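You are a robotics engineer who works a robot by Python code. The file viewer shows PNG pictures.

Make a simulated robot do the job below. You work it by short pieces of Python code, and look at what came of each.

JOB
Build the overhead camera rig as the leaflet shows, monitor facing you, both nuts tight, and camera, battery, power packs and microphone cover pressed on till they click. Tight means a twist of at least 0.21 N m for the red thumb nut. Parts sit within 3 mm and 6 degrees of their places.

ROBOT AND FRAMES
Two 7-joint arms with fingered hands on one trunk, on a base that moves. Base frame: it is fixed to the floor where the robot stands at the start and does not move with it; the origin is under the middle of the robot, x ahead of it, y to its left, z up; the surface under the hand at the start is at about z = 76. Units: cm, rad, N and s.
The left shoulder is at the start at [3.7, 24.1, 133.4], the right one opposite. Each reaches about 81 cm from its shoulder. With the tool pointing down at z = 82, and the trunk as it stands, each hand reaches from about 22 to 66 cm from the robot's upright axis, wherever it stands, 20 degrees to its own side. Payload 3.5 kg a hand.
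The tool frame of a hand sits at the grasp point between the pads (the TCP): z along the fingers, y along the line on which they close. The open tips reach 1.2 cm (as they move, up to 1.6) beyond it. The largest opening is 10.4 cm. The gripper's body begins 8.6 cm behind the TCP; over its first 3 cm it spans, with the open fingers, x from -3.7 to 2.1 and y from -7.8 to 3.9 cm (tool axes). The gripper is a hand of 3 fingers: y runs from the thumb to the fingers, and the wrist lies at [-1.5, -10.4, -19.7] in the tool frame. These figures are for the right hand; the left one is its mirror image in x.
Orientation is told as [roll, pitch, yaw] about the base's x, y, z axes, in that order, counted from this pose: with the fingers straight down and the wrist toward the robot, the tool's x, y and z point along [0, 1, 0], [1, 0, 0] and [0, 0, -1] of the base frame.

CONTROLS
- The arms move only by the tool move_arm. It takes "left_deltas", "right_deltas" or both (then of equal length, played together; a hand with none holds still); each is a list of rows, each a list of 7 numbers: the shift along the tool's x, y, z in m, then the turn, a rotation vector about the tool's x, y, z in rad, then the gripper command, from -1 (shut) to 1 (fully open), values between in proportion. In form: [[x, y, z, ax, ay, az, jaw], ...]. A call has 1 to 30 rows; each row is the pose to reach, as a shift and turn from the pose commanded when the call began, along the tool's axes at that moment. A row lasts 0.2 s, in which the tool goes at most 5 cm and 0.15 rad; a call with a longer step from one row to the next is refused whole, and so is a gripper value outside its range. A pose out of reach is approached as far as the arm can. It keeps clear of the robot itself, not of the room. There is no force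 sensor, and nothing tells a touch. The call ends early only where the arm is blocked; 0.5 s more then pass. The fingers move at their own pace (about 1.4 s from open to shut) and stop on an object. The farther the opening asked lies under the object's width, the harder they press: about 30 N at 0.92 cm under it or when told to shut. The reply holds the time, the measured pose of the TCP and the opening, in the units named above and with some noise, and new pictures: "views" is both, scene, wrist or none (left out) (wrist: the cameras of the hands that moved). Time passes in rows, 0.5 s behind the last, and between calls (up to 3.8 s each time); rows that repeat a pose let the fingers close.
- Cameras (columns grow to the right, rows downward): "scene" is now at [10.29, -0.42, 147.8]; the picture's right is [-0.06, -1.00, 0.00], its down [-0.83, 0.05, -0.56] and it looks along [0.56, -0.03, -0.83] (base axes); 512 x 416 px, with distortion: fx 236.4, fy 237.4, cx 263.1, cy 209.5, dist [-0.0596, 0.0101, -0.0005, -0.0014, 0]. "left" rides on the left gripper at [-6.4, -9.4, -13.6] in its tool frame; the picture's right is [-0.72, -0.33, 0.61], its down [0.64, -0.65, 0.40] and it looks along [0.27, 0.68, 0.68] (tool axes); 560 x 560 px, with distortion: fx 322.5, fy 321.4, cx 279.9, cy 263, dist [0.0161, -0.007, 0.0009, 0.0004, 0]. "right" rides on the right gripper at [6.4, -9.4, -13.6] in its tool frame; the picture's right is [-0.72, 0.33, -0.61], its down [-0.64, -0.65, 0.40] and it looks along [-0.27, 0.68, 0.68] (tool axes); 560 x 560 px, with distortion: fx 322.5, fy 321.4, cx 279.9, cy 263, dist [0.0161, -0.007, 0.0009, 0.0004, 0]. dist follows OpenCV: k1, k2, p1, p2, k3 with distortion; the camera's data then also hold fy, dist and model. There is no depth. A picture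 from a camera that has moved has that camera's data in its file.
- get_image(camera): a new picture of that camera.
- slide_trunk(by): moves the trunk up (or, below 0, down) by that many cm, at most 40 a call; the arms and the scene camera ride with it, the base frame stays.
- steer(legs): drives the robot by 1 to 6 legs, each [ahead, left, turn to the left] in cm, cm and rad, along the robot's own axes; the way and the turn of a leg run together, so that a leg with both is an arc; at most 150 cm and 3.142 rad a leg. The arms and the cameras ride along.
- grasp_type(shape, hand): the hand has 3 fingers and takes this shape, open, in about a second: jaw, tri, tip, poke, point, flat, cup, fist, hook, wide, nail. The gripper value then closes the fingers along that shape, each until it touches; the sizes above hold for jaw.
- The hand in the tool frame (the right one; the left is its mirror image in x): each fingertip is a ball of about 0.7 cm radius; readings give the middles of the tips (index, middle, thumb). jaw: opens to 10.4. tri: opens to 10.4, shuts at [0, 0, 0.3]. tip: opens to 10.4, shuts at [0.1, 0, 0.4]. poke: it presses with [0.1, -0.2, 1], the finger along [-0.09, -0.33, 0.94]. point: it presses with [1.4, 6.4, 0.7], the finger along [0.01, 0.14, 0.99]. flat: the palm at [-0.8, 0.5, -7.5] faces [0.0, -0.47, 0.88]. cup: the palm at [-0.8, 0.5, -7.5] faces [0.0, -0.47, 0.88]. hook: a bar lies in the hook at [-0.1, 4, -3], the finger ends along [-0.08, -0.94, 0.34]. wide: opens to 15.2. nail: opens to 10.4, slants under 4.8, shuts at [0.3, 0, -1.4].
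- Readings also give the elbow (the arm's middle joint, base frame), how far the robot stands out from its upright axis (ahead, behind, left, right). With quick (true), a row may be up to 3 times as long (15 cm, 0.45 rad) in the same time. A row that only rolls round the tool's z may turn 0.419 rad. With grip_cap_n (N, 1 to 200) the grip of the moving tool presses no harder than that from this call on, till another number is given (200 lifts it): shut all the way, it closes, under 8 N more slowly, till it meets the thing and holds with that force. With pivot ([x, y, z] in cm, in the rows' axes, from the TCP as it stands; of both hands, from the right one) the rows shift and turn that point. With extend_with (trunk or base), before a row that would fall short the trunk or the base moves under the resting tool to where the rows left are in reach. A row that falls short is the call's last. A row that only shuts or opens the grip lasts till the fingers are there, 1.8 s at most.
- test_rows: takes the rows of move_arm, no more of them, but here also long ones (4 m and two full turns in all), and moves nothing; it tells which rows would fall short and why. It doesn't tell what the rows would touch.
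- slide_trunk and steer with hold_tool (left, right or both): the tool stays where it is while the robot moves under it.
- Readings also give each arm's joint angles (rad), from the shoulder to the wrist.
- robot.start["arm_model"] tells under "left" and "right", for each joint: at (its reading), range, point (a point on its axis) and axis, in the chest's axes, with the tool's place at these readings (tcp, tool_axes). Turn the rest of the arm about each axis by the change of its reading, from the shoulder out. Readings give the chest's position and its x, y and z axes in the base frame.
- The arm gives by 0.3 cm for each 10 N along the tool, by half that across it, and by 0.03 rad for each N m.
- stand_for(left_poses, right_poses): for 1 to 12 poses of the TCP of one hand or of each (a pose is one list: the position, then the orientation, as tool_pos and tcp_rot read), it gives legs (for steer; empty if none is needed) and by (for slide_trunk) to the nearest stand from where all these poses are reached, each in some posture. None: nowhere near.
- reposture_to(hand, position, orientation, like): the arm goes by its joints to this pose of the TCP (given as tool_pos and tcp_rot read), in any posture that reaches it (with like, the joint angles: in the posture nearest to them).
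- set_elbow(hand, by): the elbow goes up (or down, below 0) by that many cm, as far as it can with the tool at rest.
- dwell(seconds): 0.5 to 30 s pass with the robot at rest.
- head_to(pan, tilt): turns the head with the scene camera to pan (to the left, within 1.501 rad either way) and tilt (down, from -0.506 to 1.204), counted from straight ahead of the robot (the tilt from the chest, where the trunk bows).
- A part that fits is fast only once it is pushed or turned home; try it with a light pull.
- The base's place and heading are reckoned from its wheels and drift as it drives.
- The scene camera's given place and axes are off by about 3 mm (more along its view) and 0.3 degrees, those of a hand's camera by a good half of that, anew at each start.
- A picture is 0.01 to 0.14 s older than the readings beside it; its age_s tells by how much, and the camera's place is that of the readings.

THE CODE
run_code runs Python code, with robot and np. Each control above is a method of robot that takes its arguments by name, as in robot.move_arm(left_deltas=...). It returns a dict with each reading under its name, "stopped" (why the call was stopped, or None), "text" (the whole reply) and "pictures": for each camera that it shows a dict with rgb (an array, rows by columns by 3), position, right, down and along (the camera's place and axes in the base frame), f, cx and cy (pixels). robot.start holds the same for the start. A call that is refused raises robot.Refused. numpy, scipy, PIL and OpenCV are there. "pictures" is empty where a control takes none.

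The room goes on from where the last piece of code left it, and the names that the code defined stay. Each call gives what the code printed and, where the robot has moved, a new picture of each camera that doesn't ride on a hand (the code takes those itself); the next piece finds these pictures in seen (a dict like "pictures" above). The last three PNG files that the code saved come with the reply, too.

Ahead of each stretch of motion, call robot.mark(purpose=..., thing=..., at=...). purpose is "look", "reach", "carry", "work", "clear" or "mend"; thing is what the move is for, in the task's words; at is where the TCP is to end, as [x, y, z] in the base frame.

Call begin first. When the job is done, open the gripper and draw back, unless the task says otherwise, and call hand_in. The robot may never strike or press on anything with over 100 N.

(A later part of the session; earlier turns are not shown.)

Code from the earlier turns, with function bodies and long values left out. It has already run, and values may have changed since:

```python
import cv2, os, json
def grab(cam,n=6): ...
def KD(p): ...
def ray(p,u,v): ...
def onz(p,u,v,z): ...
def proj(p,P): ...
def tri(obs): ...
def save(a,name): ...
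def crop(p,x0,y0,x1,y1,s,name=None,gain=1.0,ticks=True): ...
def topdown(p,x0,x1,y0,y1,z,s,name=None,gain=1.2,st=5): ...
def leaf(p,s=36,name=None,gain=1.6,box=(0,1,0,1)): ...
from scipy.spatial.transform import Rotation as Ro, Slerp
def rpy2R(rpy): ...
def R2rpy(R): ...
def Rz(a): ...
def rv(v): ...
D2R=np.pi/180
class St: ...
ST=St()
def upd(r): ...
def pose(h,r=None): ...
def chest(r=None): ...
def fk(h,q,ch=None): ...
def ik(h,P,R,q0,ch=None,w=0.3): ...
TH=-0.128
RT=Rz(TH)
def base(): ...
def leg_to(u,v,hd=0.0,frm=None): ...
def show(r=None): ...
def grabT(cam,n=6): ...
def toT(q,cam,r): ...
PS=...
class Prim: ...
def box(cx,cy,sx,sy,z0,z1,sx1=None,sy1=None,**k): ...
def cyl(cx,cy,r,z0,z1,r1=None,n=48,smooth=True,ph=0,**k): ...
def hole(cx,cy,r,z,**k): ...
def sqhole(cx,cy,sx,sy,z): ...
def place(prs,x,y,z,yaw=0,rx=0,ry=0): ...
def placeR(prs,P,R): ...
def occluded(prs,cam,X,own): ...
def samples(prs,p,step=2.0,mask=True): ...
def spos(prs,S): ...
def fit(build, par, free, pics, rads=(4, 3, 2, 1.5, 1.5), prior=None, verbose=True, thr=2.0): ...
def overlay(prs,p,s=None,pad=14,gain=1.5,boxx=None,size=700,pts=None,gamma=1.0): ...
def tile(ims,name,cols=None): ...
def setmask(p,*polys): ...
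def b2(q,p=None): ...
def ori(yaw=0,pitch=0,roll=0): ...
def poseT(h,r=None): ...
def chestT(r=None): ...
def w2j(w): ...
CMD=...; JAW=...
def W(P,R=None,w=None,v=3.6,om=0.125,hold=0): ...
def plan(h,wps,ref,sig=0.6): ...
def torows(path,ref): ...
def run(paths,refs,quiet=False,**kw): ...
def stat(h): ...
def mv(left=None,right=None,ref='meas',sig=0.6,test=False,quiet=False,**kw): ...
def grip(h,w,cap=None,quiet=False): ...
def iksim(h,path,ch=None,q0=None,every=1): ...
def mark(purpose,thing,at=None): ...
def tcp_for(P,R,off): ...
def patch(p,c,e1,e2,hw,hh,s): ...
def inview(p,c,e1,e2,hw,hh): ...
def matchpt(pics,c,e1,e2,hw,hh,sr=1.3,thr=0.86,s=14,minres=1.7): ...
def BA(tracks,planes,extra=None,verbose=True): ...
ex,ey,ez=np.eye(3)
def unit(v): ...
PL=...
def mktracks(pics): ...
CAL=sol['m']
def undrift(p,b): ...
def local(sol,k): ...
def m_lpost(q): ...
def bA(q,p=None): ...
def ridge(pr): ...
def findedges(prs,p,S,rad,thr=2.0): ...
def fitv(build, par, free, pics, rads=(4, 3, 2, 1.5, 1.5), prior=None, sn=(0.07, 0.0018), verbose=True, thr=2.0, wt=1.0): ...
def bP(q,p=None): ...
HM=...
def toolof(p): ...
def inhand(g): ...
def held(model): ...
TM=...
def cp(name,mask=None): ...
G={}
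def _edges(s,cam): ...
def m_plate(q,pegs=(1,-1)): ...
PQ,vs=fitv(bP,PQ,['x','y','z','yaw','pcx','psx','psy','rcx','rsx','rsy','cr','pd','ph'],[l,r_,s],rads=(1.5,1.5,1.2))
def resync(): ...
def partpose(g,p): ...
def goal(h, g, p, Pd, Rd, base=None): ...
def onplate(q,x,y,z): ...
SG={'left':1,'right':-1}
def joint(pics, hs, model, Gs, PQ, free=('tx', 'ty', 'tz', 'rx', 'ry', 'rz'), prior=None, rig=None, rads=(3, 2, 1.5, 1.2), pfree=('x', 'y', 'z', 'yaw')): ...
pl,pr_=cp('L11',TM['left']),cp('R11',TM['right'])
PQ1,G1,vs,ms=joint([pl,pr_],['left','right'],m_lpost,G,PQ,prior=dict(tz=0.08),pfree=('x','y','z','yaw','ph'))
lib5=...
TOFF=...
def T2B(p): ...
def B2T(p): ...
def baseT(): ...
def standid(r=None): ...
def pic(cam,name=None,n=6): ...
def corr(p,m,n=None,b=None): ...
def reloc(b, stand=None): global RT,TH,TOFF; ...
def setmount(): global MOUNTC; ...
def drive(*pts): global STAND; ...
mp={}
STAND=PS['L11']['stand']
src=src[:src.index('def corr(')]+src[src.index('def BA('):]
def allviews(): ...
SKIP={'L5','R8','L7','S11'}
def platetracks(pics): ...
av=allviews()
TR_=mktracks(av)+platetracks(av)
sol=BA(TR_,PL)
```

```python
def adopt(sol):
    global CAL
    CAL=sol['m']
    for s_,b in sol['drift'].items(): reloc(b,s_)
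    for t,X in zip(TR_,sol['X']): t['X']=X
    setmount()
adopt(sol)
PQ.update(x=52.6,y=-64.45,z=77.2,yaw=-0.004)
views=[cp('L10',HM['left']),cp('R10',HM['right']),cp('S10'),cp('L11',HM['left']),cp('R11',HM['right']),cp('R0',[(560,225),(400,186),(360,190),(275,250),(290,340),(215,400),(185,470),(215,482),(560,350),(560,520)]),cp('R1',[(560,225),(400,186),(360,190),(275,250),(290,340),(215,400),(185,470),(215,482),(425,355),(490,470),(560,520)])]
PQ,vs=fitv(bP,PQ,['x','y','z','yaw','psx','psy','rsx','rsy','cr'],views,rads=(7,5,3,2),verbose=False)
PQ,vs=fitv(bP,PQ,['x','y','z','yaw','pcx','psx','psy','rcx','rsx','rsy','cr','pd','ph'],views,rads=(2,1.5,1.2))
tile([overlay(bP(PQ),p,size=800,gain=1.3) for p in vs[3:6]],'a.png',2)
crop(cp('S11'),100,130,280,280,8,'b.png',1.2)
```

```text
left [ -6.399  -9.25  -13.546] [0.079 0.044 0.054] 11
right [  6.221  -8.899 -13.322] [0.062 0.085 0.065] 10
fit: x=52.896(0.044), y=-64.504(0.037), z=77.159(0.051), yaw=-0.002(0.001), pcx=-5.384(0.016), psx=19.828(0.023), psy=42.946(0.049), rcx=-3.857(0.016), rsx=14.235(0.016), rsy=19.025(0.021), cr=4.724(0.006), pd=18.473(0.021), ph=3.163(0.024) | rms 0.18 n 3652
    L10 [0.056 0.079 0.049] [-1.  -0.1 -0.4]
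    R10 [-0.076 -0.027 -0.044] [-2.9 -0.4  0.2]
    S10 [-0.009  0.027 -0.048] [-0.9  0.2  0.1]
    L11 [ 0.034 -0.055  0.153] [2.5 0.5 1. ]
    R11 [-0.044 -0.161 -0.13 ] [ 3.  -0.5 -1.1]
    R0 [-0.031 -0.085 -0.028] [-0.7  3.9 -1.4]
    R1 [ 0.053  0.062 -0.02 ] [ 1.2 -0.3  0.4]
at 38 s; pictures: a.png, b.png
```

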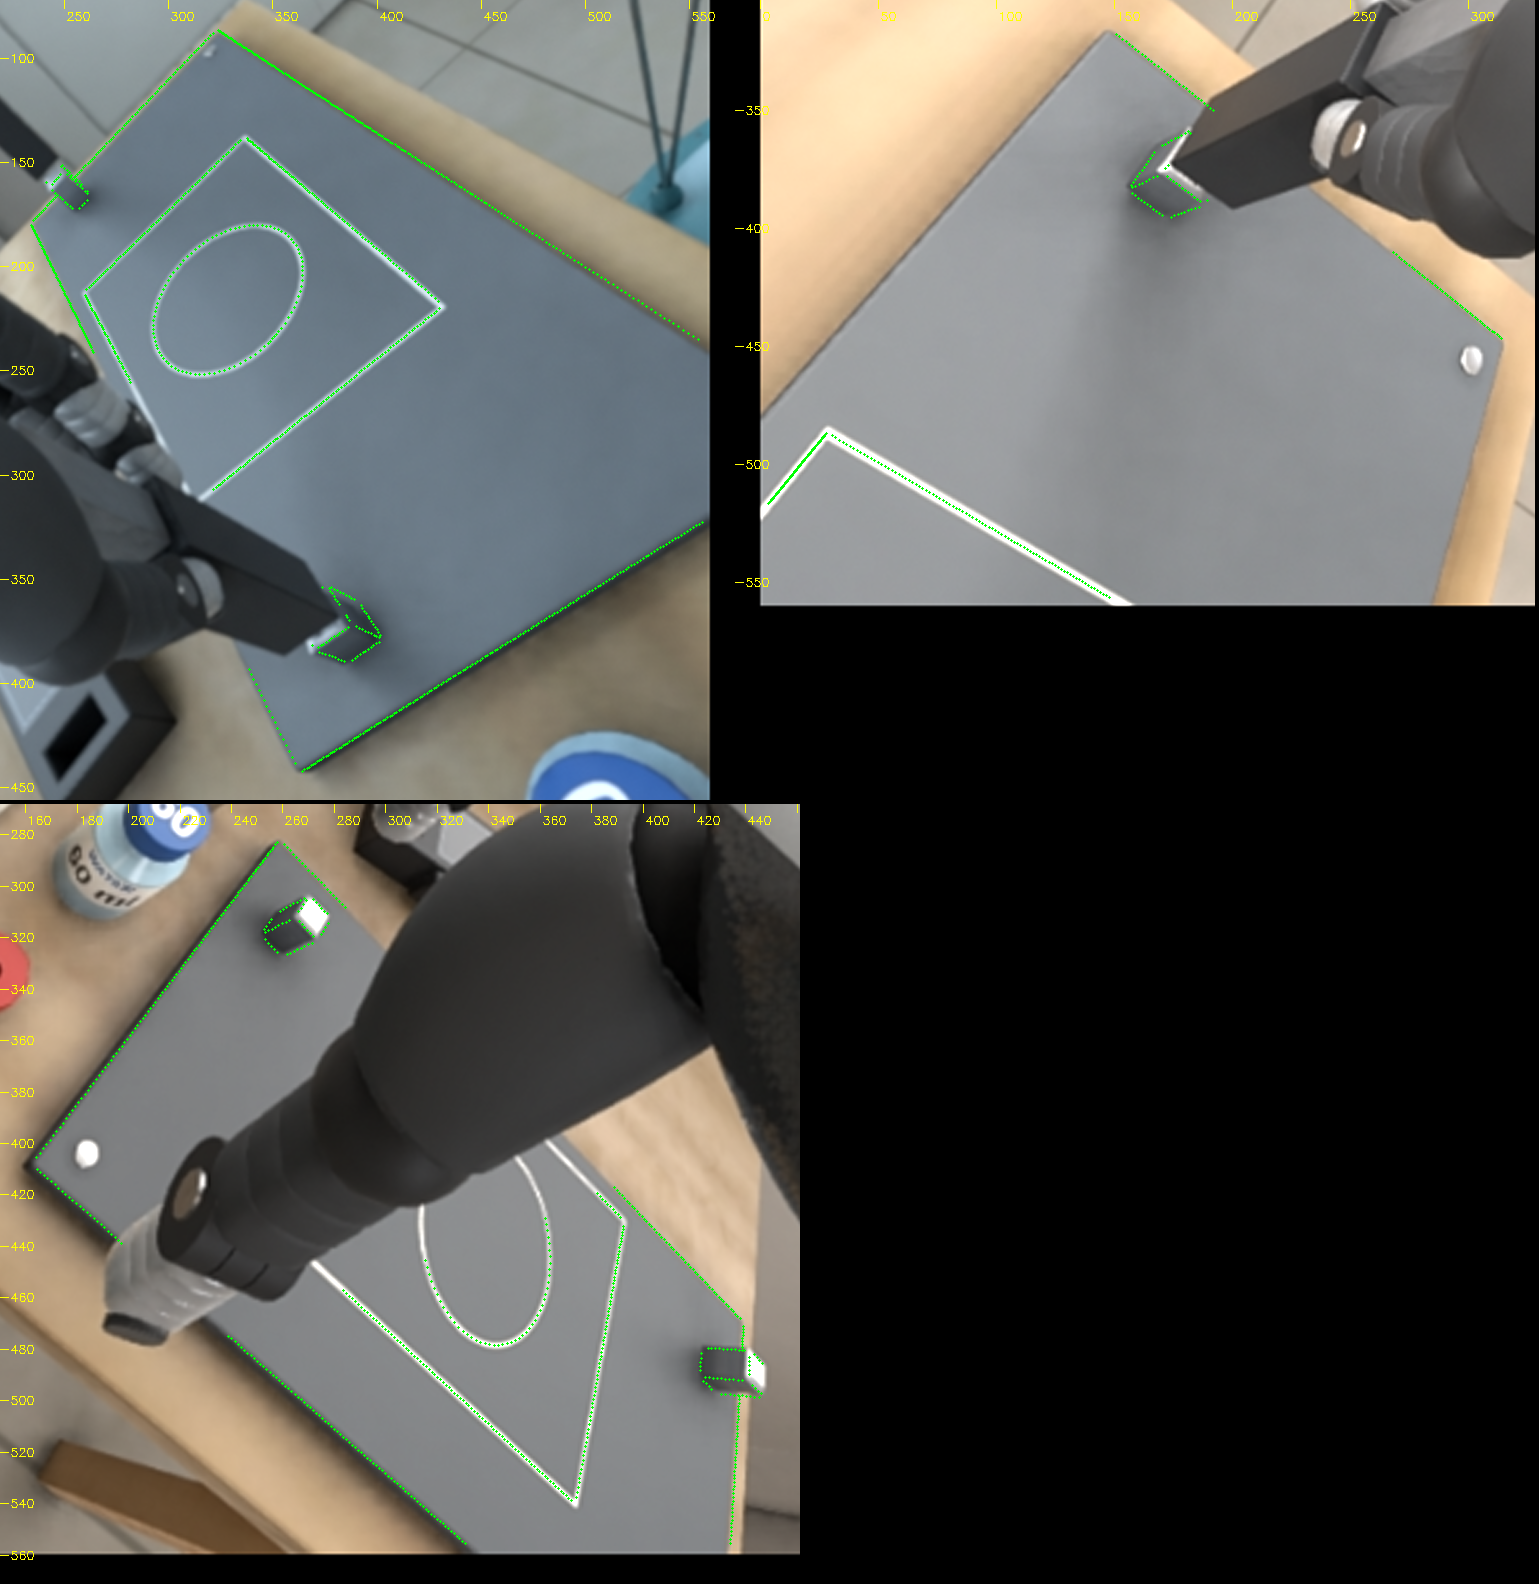

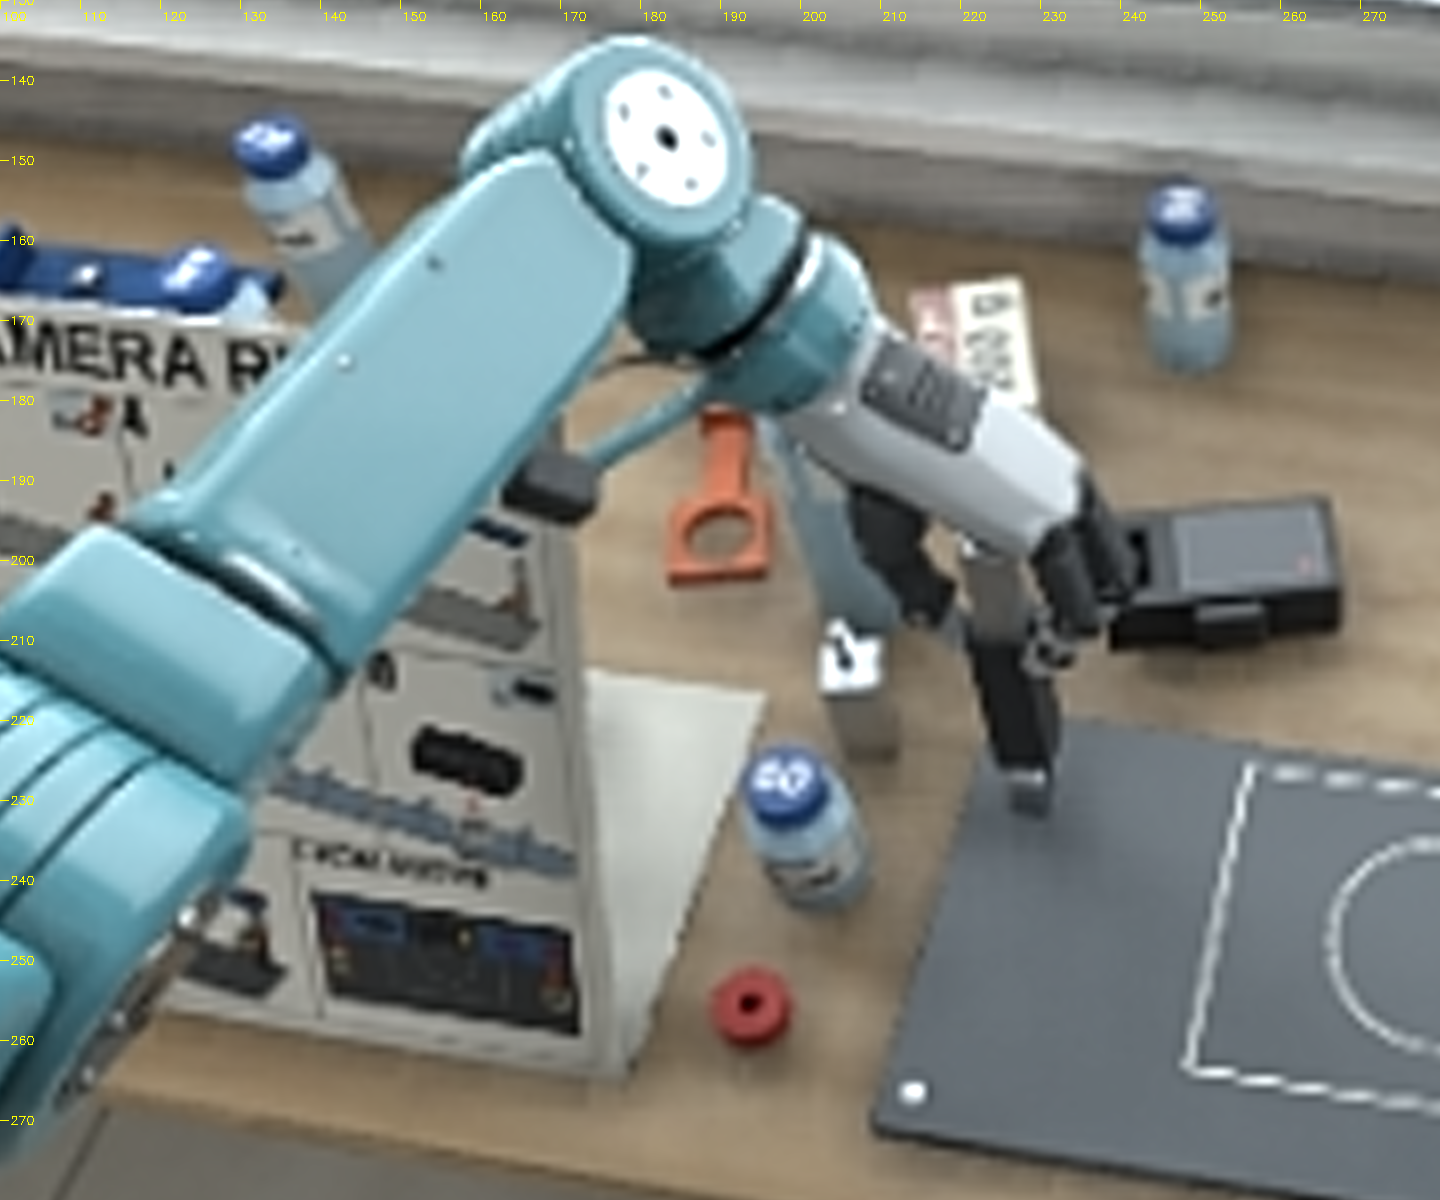

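```python
def T3(*o):
    X,e=tri([(cp(n),u,v) for n,u,v in o]); print(X,'res',np.round([np.linalg.norm(a) for a in e],1)); return X
for nm,o in dict(
 b60=[('S11',198,227),('R0',218,271),('S0',391,228.5)],
 b180=[('S10',199.5,175.5),('R0',308,159),('S4',464.5,155.5)],
 b90=[('S10',248,155.5),('S0',398,151.5),('S4',446,138)],
 b135=[('S10',133.5,147),('S0',286.5,148.5),('S4',373.5,151)],
 b120=[('S10',124.5,163),('S0',292,166.5),('S4',393,164.5)],
 up1=[('S11',204.5,208.3),('R0',257,237)],
 up2=[('S0',167.3,165.5),('R2',175,41.5),('L1',299,192),('S4',275,189.5)],
 nut1=[('S11',193.7,255.3),('R0',146,332.5),('S0',386.8,257)],
 nut2=[('S4',329.8,257),('R2',87.5,249),('L1',502.5,280)],
 lamp1=[('S0',339.5,162),('S10',197.7,162.8),('S4',403,155.3)],
 lamp2=[('S0',220,208.7),('S4',342,217),('S3',417,329)],
 pk1=[('S0',316.3,161.5),('S10',178,162),('S4',384.3,159.3)],
 pk2=[('S0',187.5,211),('R2',151.5,177),('L1',423,223.5),('S4',313,227.5)],
 lens=[('S0',151.7,159.7),('L2',436,64),('S4',246.7,189),('L3',257,189)],
 batt=[('S0',197.5,149.5),('S10',78.5,145.7),('S4',281.3,170),('R2',241,84)],
 mic=[('S0',267,151.5),('L0',379.5,73.5),('S4',344.7,159),('L1',440,11)],
 cover=[('L0',391.5,177),('S4',347.5,199.7),('R2',280,231),('L1',490,98)],
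 brL=[('S0',175.5,167),('L2',490,36),('S4',268,191.3)],
 brR=[('L0',402.5,107.5),('L1',473,42.5),('S4',349.3,176.7),('S3',489.5,322)],
 f300a=[('L0',283,211),('R2',225,114),('L1',363,152)],
 f400a=[('L0',354,309),('R2',156.5,234.5),('S4',350,240)],
 ).items():
    print(nm,end=' '); T3(*o)
tile([topdown(cp(k),34,90,-62,56,78,11,st=5) for k in ['S0','S4','S10']],'a.png',1)
crop(cp('S10'),150,145,275,215,12,'b.png',1.2)
crop(cp('S4'),350,135,470,210,12,'c.png',1.2)
```

```text
b60 [ 49.189 -37.337  83.064] res [0.3 0.7 0. ]
b180 [ 63.295 -35.263  91.838] res [0.4 0.9 0.1]
b90 [ 82.452 -47.272  85.484] res [0.3 1.  0.7]
b135 [77.144 -3.001 88.859] res [0.2 0.1 0.2]
b120 [67.106 -5.014 89.885] res [0.2 0.4 0.3]
up1 [ 55.832 -37.773  84.332] res [0.4 1. ]
up2 [70.136 41.067 84.422] res [0.2 0.6 0.2 0. ]
nut1 [ 41.817 -36.873  77.331] res [0.2 1.3 0.1]
nut2 [42.349 29.634 77.338] res [0.2 0.3 0.8]
lamp1 [ 81.676 -25.588  79.244] res [0.2 0.1 0.1]
lamp2 [55.597 19.173 79.233] res [0.3 0.3 0.8]
pk1 [ 82.281 -16.244  78.059] res [0.3 0.2 0. ]
pk2 [54.45  30.988 78.135] res [0.3 0.7 1.6 0.1]
lens [76.518 50.767 80.499] res [0.3 0.5 0.4 1.4]
batt [84.791 33.828 79.481] res [0.3 0.4 0.4 0.3]
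mic [83.947  4.319 80.704] res [0.3 0.8 0.2 1.1]
cover [62.523 13.473 79.197] res [1.4 0.5 0.6 0.8]
brL [76.432 41.905 77.126] res [0.1 0.4 0.1]
brR [76.558  4.836 76.906] res [0.7 0.9 0.1 0.9]
f300a [65.77  30.078 84.767] res [1.2 0.3 1.1]
f400a [42.017 25.372 87.077] res [0.9 1.6 0.1]
at 38 s; pictures: a.png, b.png, c.png
```

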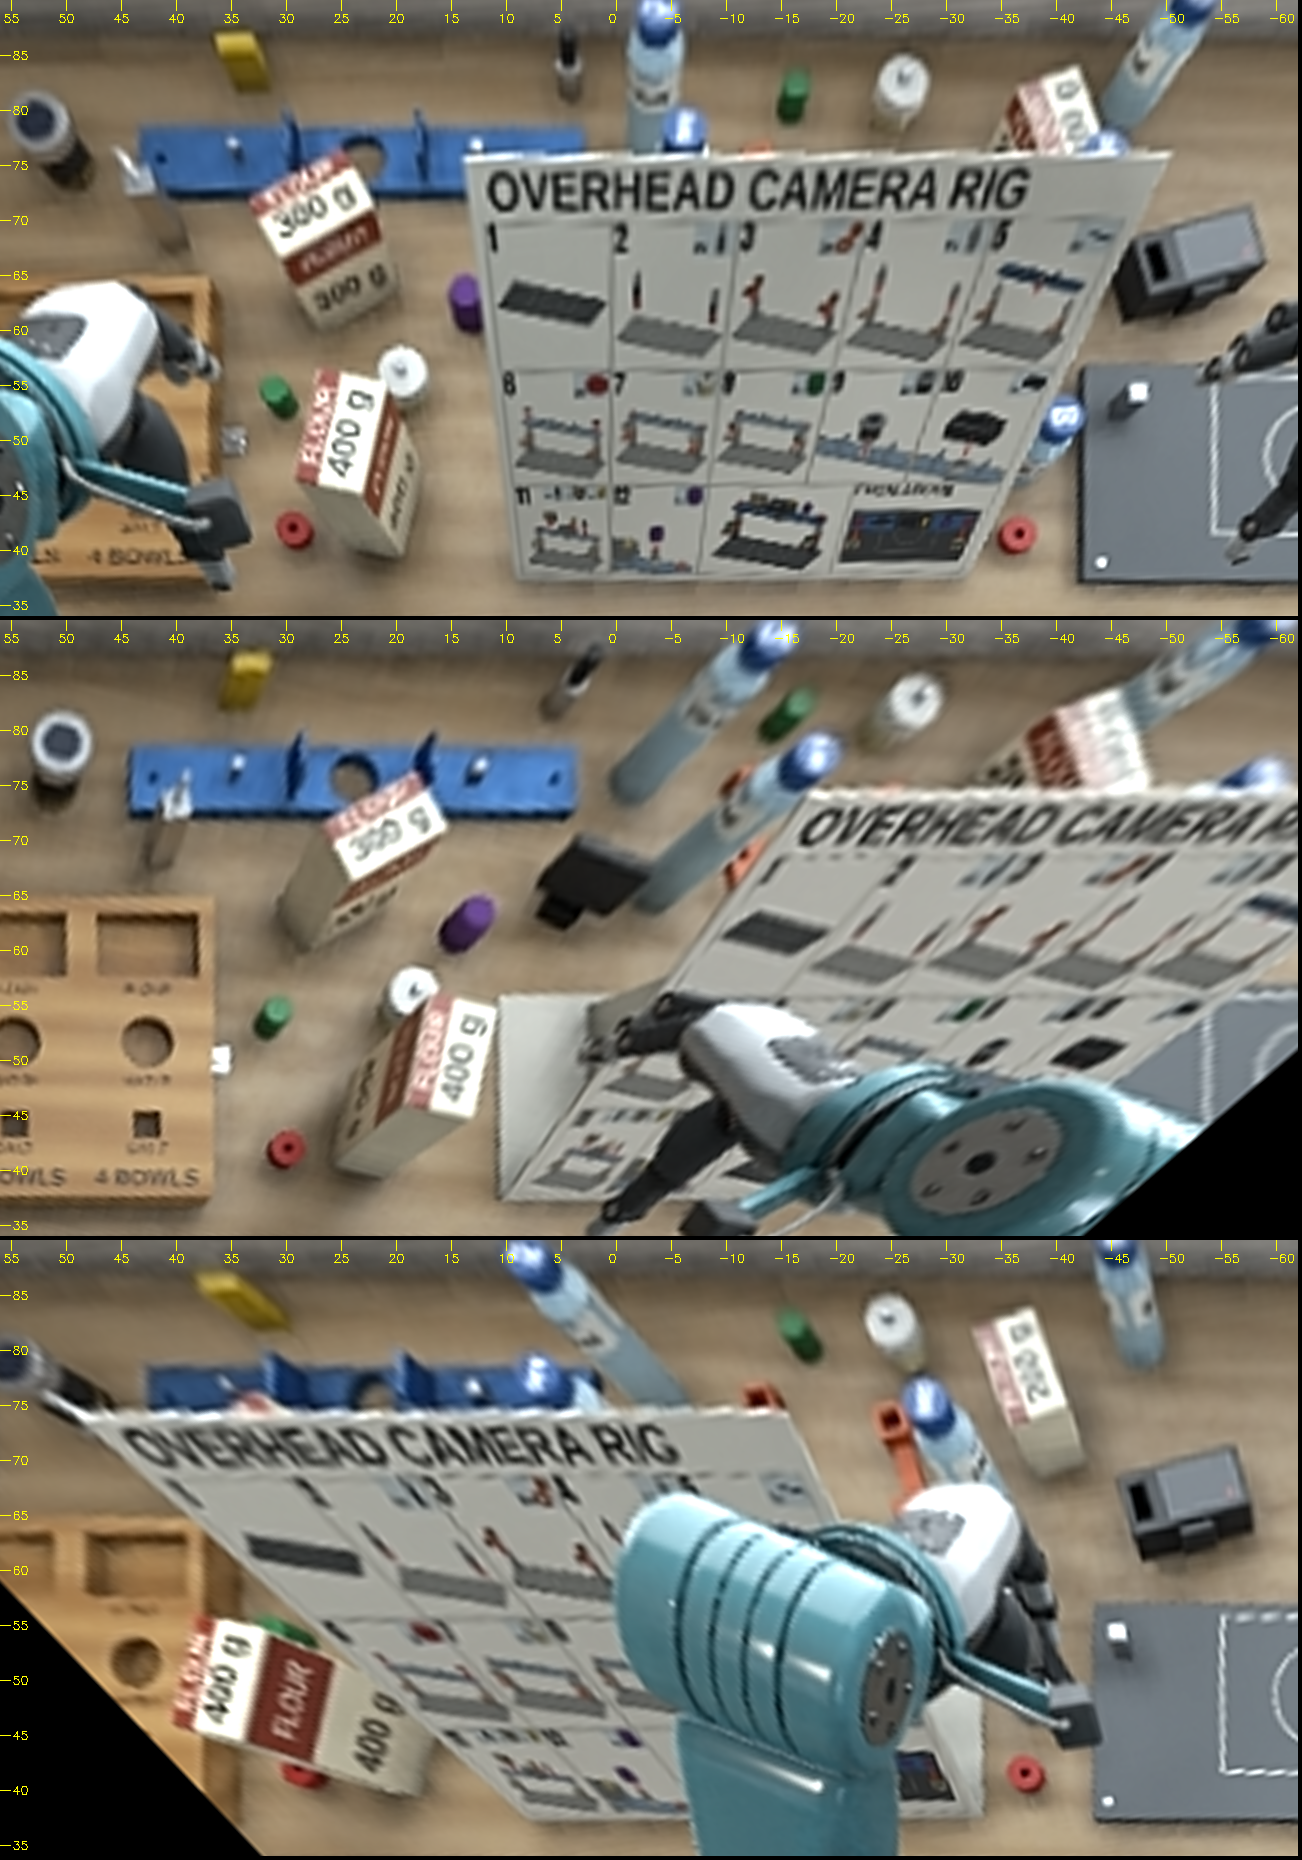

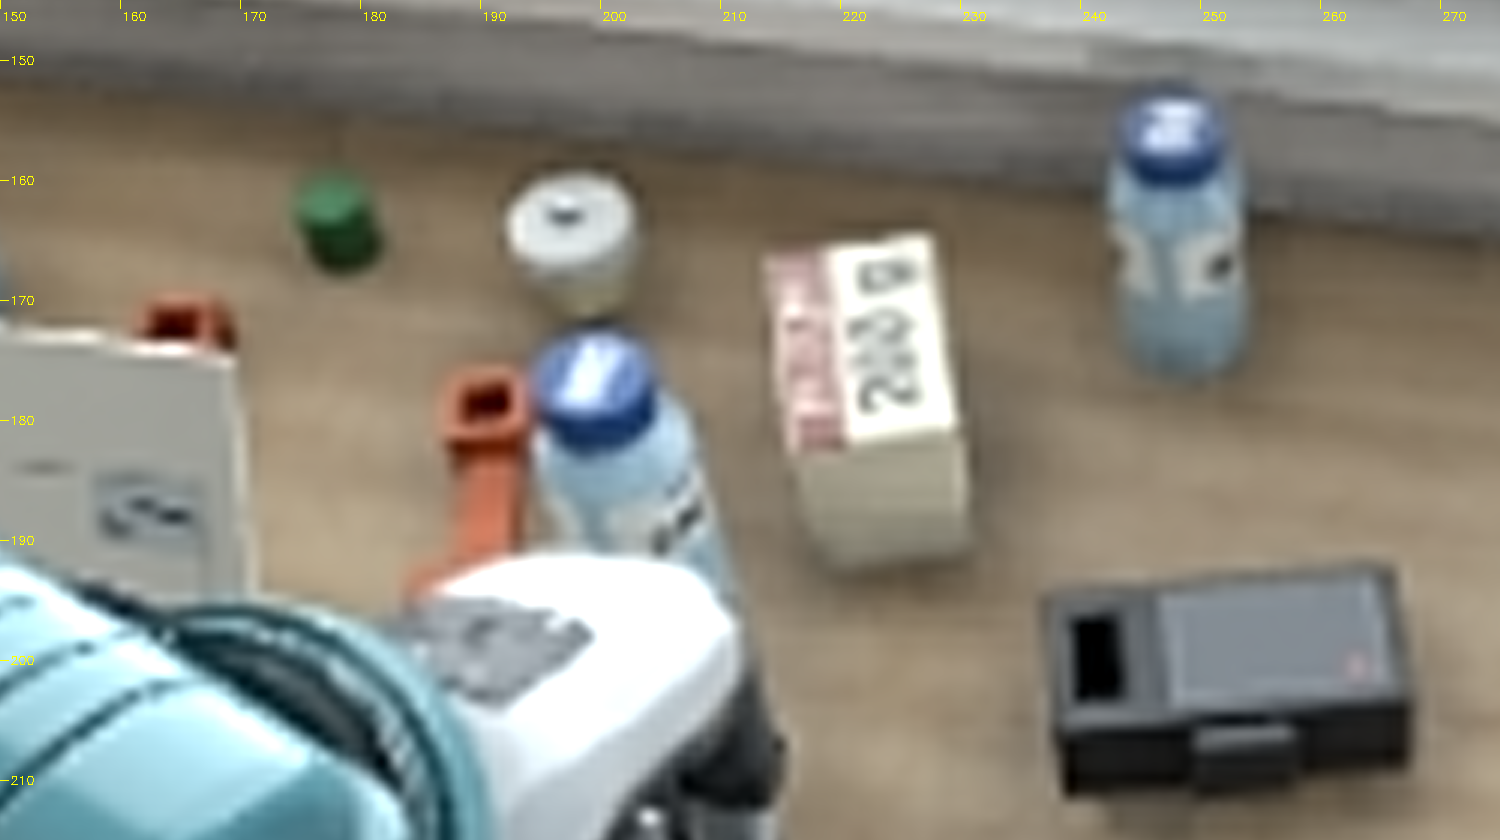

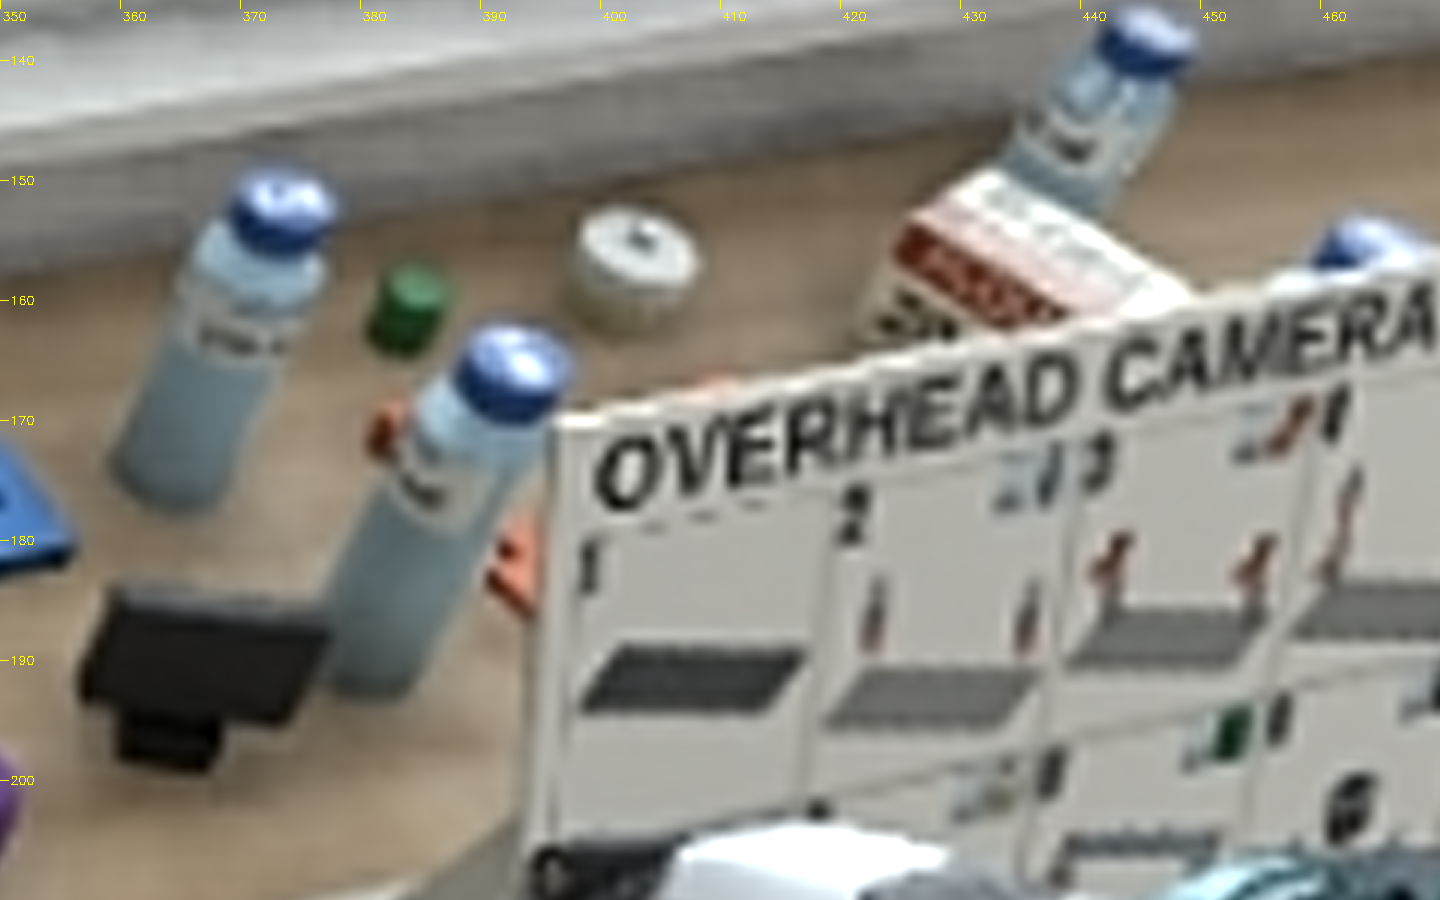

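```python
print('leaflet');cTL=T3(('S0',242.3,169.5),('L0',381.5,43),('S10',40,159.5),('S4',396,169.7));cTR=T3(('S0',402,177.8),('R0',331,82.5),('S10',169.5,174.5),('S4',500,150.5))
cBL=T3(('S0',242.5,261.5),('L0',544,295.5),('S4',388.5,255.5));cBR=T3(('S0',374.5,268),('R0',78,331),('S11',178.5,264))
T3(('L0',440.5,191.5),('R2',275.5,280.5),('S4',362,214.3))
tile([crop(cp('R2'),190,0,400,150,5,gain=1.1),crop(cp('S4'),280,130,360,180,9,gain=1.1)],'a.png')
def sline(n1,a,n2,b):
    p1,p2=cp(n1),cp(n2); d1=ray(p1,*a)[[0,2]]; d2=ray(p2,*b)[[0,2]]; t=np.linalg.solve(np.c_[d1,-d2],(p2['position']-p1['position'])[[0,2]]); return p1['position'][[0,2]]+t[0]*d1
for n,c,vv in [('R2',300,range(20,170)),('S4',310,range(135,175))]:
    p=cp(n); print(n,[(v,int(p['rgb'][v,c].mean())) for v in vv][::2 if n=='R2' else 1])
```

```text
leaflet
[ 53.228   9.331 102.189] res [0.6 1.4 0.7 0.5]
[ 53.093 -32.459 102.375] res [0.2 1.6 0.1 0.1]
[37.828  9.421 76.744] res [0.2 1.3 0.5]
[ 38.294 -32.53   76.401] res [0.1 3.3 0.8]
[56.321  9.648 76.853] res [1.2 1.  0.1]
R2 [(20, 228), (22, 228), (24, 228), (26, 228), (28, 227), (30, 228), (32, 229), (34, 176), (36, 113), (38, 131), (40, 154), (42, 160), (44, 147), (46, 144), (48, 143), (50, 140), (52, 140), (54, 139), (56, 137), (58, 135), (60, 134), (62, 133), (64, 131), (66, 125), (68, 113), (70, 104), (72, 95), (74, 90), (76, 78), (78, 87), (80, 129), (82, 142), (84, 152), (86, 163), (88, 173), (90, 180), (92, 186), (94, 190), (96, 168), (98, 128), (100, 127), (102, 126), (104, 127), (106, 127), (108, 126), (110, 126), (112, 103), (114, 69), (116, 74), (118, 76), (120, 79), (122, 85), (124, 87), (126, 86), (128, 90), (130, 91), (132, 92), (134, 94), (136, 96), (138, 95), (140, 95), (142, 91), (144, 87), (146, 82), (148, 73), (150, 69), (152, 59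), (154, 56), (156, 56), (158, 61), (160, 73), (162, 83), (164, 91), (166, 96), (168, 97)]
S4 [(135, 134), (136, 145), (137, 133), (138, 130), (139, 132), (140, 121), (141, 113), (142, 101), (143, 95), (144, 106), (145, 128), (146, 137), (147, 147), (148, 162), (149, 166), (150, 173), (151, 173), (152, 141), (153, 120), (154, 124), (155, 119), (156, 73), (157, 85), (158, 87), (159, 88), (160, 86), (161, 83), (162, 76), (163, 69), (164, 65), (165, 50), (166, 54), (167, 61), (168, 74), (169, 85), (170, 84), (171, 82), (172, 88), (173, 97), (174, 98)]
at 38 s; pictures: a.png
```

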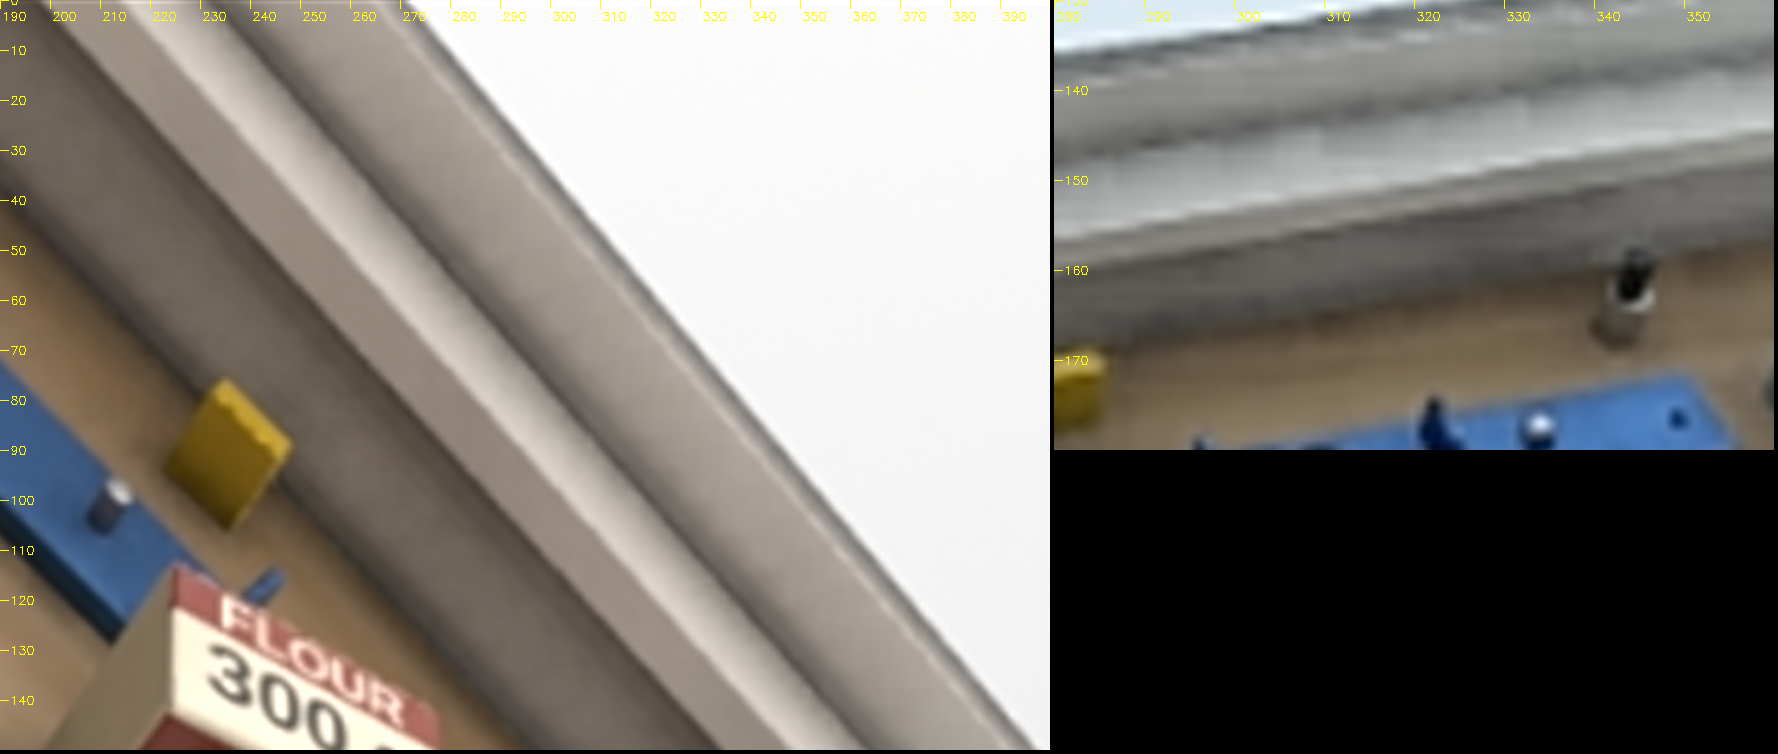

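```python
print('sill top front',sline('R2',(300,96.5),'S4',(310,151.9)),'sill bottom front',sline('R2',(300,112.3),'S4',(310,155.5)),'sill back',sline('R2',(300,77),'S4',(310,143.3)),'table back',onz(cp('S4'),310,166.7,75.9))
lib6=r'''
def slab(a,b,c,t):
    a,b,c=map(np.array,(a,b,c)); n=unit(np.cross(b-a,c-a))*t; q=np.array([a,b,b+c-a,c]); return Prim(q,q+n)
def bottle(x,y,H): return [cyl(x,y,2.25,76,H-2,n=16),cyl(x,y,1.7,H-2,H,n=16)]
def hand_spheres(h,w):
    t=w/2+0.7; S=[(-1.5,-10.4,-19.7,5.0),(-1.5,-7.4,-15.7,3.6),(-1.3,-5.4,-13.2,3.3),(-1,-2.8,-11.2,3.0),(-0.8,0,-9.5,2.8),(-0.6,2.2,-7.8,2.5),(6.6,-9.9,-14.1,2.4),(3.5,-8.3,-14.5,1.2)]
    k=min(t+2.6,7.0+0*t) if t<5 else t+0.6
    for x,xk in((0.6,0.7),(-1.1,-1.6)):
        S+=[(xk,3.8,-6.3,1.2),((x+xk)/2,(3.8+k)/2+0.2,-4.9,1.1),((x+xk)/2,k,-3.3,1.0),(x,(k+t)/2+0.3,-1.4,0.9),(x,t,0.4,0.8)]
    S+=[(0.3,-3.4,-7.8,2.0),(0.2,-(t+3.8)/2-0.9,-4.9,1.8),(0,-t-1.1,-2.4,1.15),(0,-t-0.7,-0.9,0.95),(0,-t,0.25,0.8)]
    S=np.array(S,float)
    if h=='left': S[:,0]*=-1
    return S
def body(h,P,R,w,pts=None,extra=None):
    S=hand_spheres(h,w); C=P+S[:,:3]@R.T; r=S[:,3]; nm=['wrist','cuff','cuff','back','back','knuckle','cam','bracket']+['finger']*10+['thumb']*5
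    if extra is not None:
        E=np.array(extra,float); C=np.vstack([C,P+E[:,:3]@R.T]); r=np.r_[r,E[:,3]]; nm=nm+['held']*len(E)
    if pts is not None:
        sh,el,wr=pts[1],pts[3],pts[5]; a=np.linspace(0,1,9)[:,None]
        C=np.vstack([C,el+(wr-el)*a,sh+(el-sh)*a]); r=np.r_[r,np.linspace(5.5,4.0,9),np.linspace(6,5.5,9)]; nm=nm+['fore']*9+['upper']*9
    return C,r,nm
def sdist(pr,C):
    if not hasattr(pr,'_f'): pr._f=pr.faces()
    N,d=pr._f; D=C@N.T-d
    if pr.n==4:
        D6=np.stack([np.maximum(D[:,0],D[:,2]),np.maximum(D[:,1],D[:,3]),np.maximum(D[:,4],D[:,5])],1)
    else: D6=np.stack([D[:,:-2].max(1),D[:,-2:].max(1)],1)
    return np.linalg.norm(np.maximum(D6,0),axis=1)+np.minimum(D6.max(1),0)
def clear(C,r,nm,skip=()):
    out={}
    for k,prs in OBS.items():
        if k in skip: continue
        d=np.min([sdist(p,C) for p in prs],0)-r; i=d.argmin(); out[k]=(d[i],nm[i])
    return out
def check(h,path,skip=(),extra=None,ch=None,q0=None,lim=4.0,verbose=True):
    o=iksim(h,path,ch,q0); worst={}; 
    for i,((P,R,w),(q,e,pts)) in enumerate(zip(path,o)):
        for k,(d,n) in clear(*body(h,P,R,w,pts,extra),skip).items():
            if k not in worst or d<worst[k][0]: worst[k]=(d,n,i)
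    if verbose: print(h,'n',len(path),'end',path[-1][0],'rpy',np.round(R2rpy(path[-1][1])/D2R,1),'ikerr %.2f'%max(a[1] for a in o),'q',np.round(o[-1][0],2),'elb',np.round(o[-1][2][3]),'|',', '.join('%s %.1f(%s@%d)'%(k,*v) for k,v in sorted(worst.items(),key=lambda a:a[1][0]) if v[0]<lim))
    return worst,o
def dry(skip=(),extra={},ref='cmd',sig=0.6,rt=True,**wp):
    paths={h:plan(h,w,CMD[h] if ref=='cmd' else poseT(h),sig) for h,w in wp.items()}
    for h,p in paths.items(): check(h,p,skip,extra.get(h))
    n=max(len(p) for p in paths.values()); dm=99
    if True:
        B={}
        for h in['left','right']:
            p=paths.get(h,[CMD[h]+(JAW[h],)]); o=iksim(h,p); B[h]=[body(h,*p[min(i,len(p)-1)],o[min(i,len(p)-1)][2],extra.get(h)) for i in range(n)]
        for a,b in zip(B['left'],B['right']): dm=min(dm,(np.linalg.norm(a[0][:,None]-b[0][None],axis=2)-a[1][:,None]-b[1][None]).min())
        print('arm-arm %.1f'%dm)
    if rt:
        k=int(np.ceil(n/30)); pp={h:(p+[p[-1]]*(n-len(p)))[::-1][::k][::-1] for h,p in paths.items()}
        print(robot.test_rows(**{h+'_deltas':torows(p,CMD[h]) for h,p in pp.items()})['text'].split('\n')[0])
    return paths
def drawbody(o,p,x0,y0,s,C,r):
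    for c,rr in zip(C,r):
        z=(c-p['position'])@p['along']
        if z<3: continue
        u,v=proj(p,c); cv2.circle(o,(int((u-x0)*s),int((v-y0)*s)),int(rr*p['f']/z*s),(255,0,255),1)
'''
open('lib6.py','w').write(lib6); exec(lib6)
ZT=75.9
OBS=dict(table=[box(61.5,7.5,55,191,72,ZT)],wall=[box(100,0,10,500,0,250)],
 leaflet=[slab([38,9.6,76.4],[38,-32.7,76.4],[53.15,9.6,102.4],-0.6),box(47.2,-11.5,18.4,42.3,ZT,76.8),slab([56,3,76.4],[56,-26,76.4],[47,3,91],0.6)],
 b60=bottle(49.2,-37.3,83.2),b180=bottle(63.3,-35.3,92),b90=bottle(82.5,-47.3,85.6),b135=bottle(77.1,-3,89),b120=bottle(67.1,-5,90),
 f200=place([box(0,0,8,5,0,6.8)],74.2,-38.3,ZT,0.28),f300=place([box(0,0,5.5,9,0,9)],65.3,25.2,ZT,0.42),f400=place([box(0,0,9.2,5.5,0,11.3)],45.6,21.3,ZT,-0.2),
 tray=[box(50.8,54.6,27.5,36,ZT,78.8)],card=[slab([70,60,76],[70,99,76],[84.5,60,101],-0.6),box(79,79.5,18,39,ZT,76.8)],
 plate=[box(47.5,-64.5,19.9,43,ZT,77.2)],
 up1=[box(55.8,-37.8,2.6,2.6,ZT,82),cyl(55.8,-37.8,.4,82,84.4,n=8)],up2=[box(70.1,41.1,2.6,2.6,ZT,82),cyl(70.1,41.1,.4,82,84.4,n=8)],
 nut1=[cyl(41.8,-36.9,1.7,ZT,77.4,n=12)],nut2=[cyl(42.3,29.6,1.7,ZT,77.4,n=12)],lamp1=[cyl(81.7,-25.6,2.2,ZT,79.5,n=12)],lamp2=[cyl(55.6,19.2,2.2,ZT,79.5,n=12)],
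 pk1=[cyl(82.3,-16.2,1.2,ZT,78.3,n=12)],pk2=[cyl(54.5,31,1.2,ZT,78.3,n=12)],lens=[cyl(76.5,50.8,2.5,ZT,80.5,n=12)],batt=[box(84.8,33.8,1.2,3.2,ZT,79.6)],mic=[cyl(83.9,4.3,1.1,ZT,80.8,n=12)],cover=[cyl(62.5,13.5,1.6,ZT,79.3,n=12)],
 bridge=[box(76.5,23.4,5.6,41,ZT,77),box(76.5,23.4,4,12,77,79.5)],monitor=place([box(0,0,1.4,7.5,0,7)],66,4,ZT,-0.5),camera=place([box(0,0,5.3,10.8,0,3.6)],65.5,-51.3,ZT,0.25),
 arm1=place([box(-4,0,12,4.6,0,2)],73.5,-25.3,ZT,0.2),arm2=place([box(-4,0,12,4.6,0,2)],75.5,-13.3,ZT,0.1))
p=cp('S11'); o=overlay(sum([v for k,v in OBS.items() if k not in('table','wall')],[]),p,boxx=(0,120,400,300),size=1800,gain=1.1)
for h in ['left','right']:
    P,R=poseT(h); pts=fk(h,ST.r[h+'_joint angles'],chestT())[2]; C,rr,nm=body(h,P,R,2.3,pts); drawbody(o,p,0,120,4.5,C[:-9],rr[:-9]); print(h,{k:(round(v[0],1),v[1]) for k,v in clear(C,rr,nm).items() if v[0]<8})
save(o,'a.png')
save(overlay(sum([v for k,v in OBS.items() if k not in('table','wall')],[]),cp('S4'),boxx=(190,125,512,280),size=1800,gain=1.1),'b.png')
```

```text
sill top front [87.363 84.948] sill bottom front [87.408 82.916] sill back [92.78 85.22] table back [87.826 18.822 75.9  ]
left {'leaflet': (np.float64(2.9), 'wrist'), 'up1': (np.float64(7.9), 'thumb')}
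right {}
at 38 s; pictures: a.png, b.png
```

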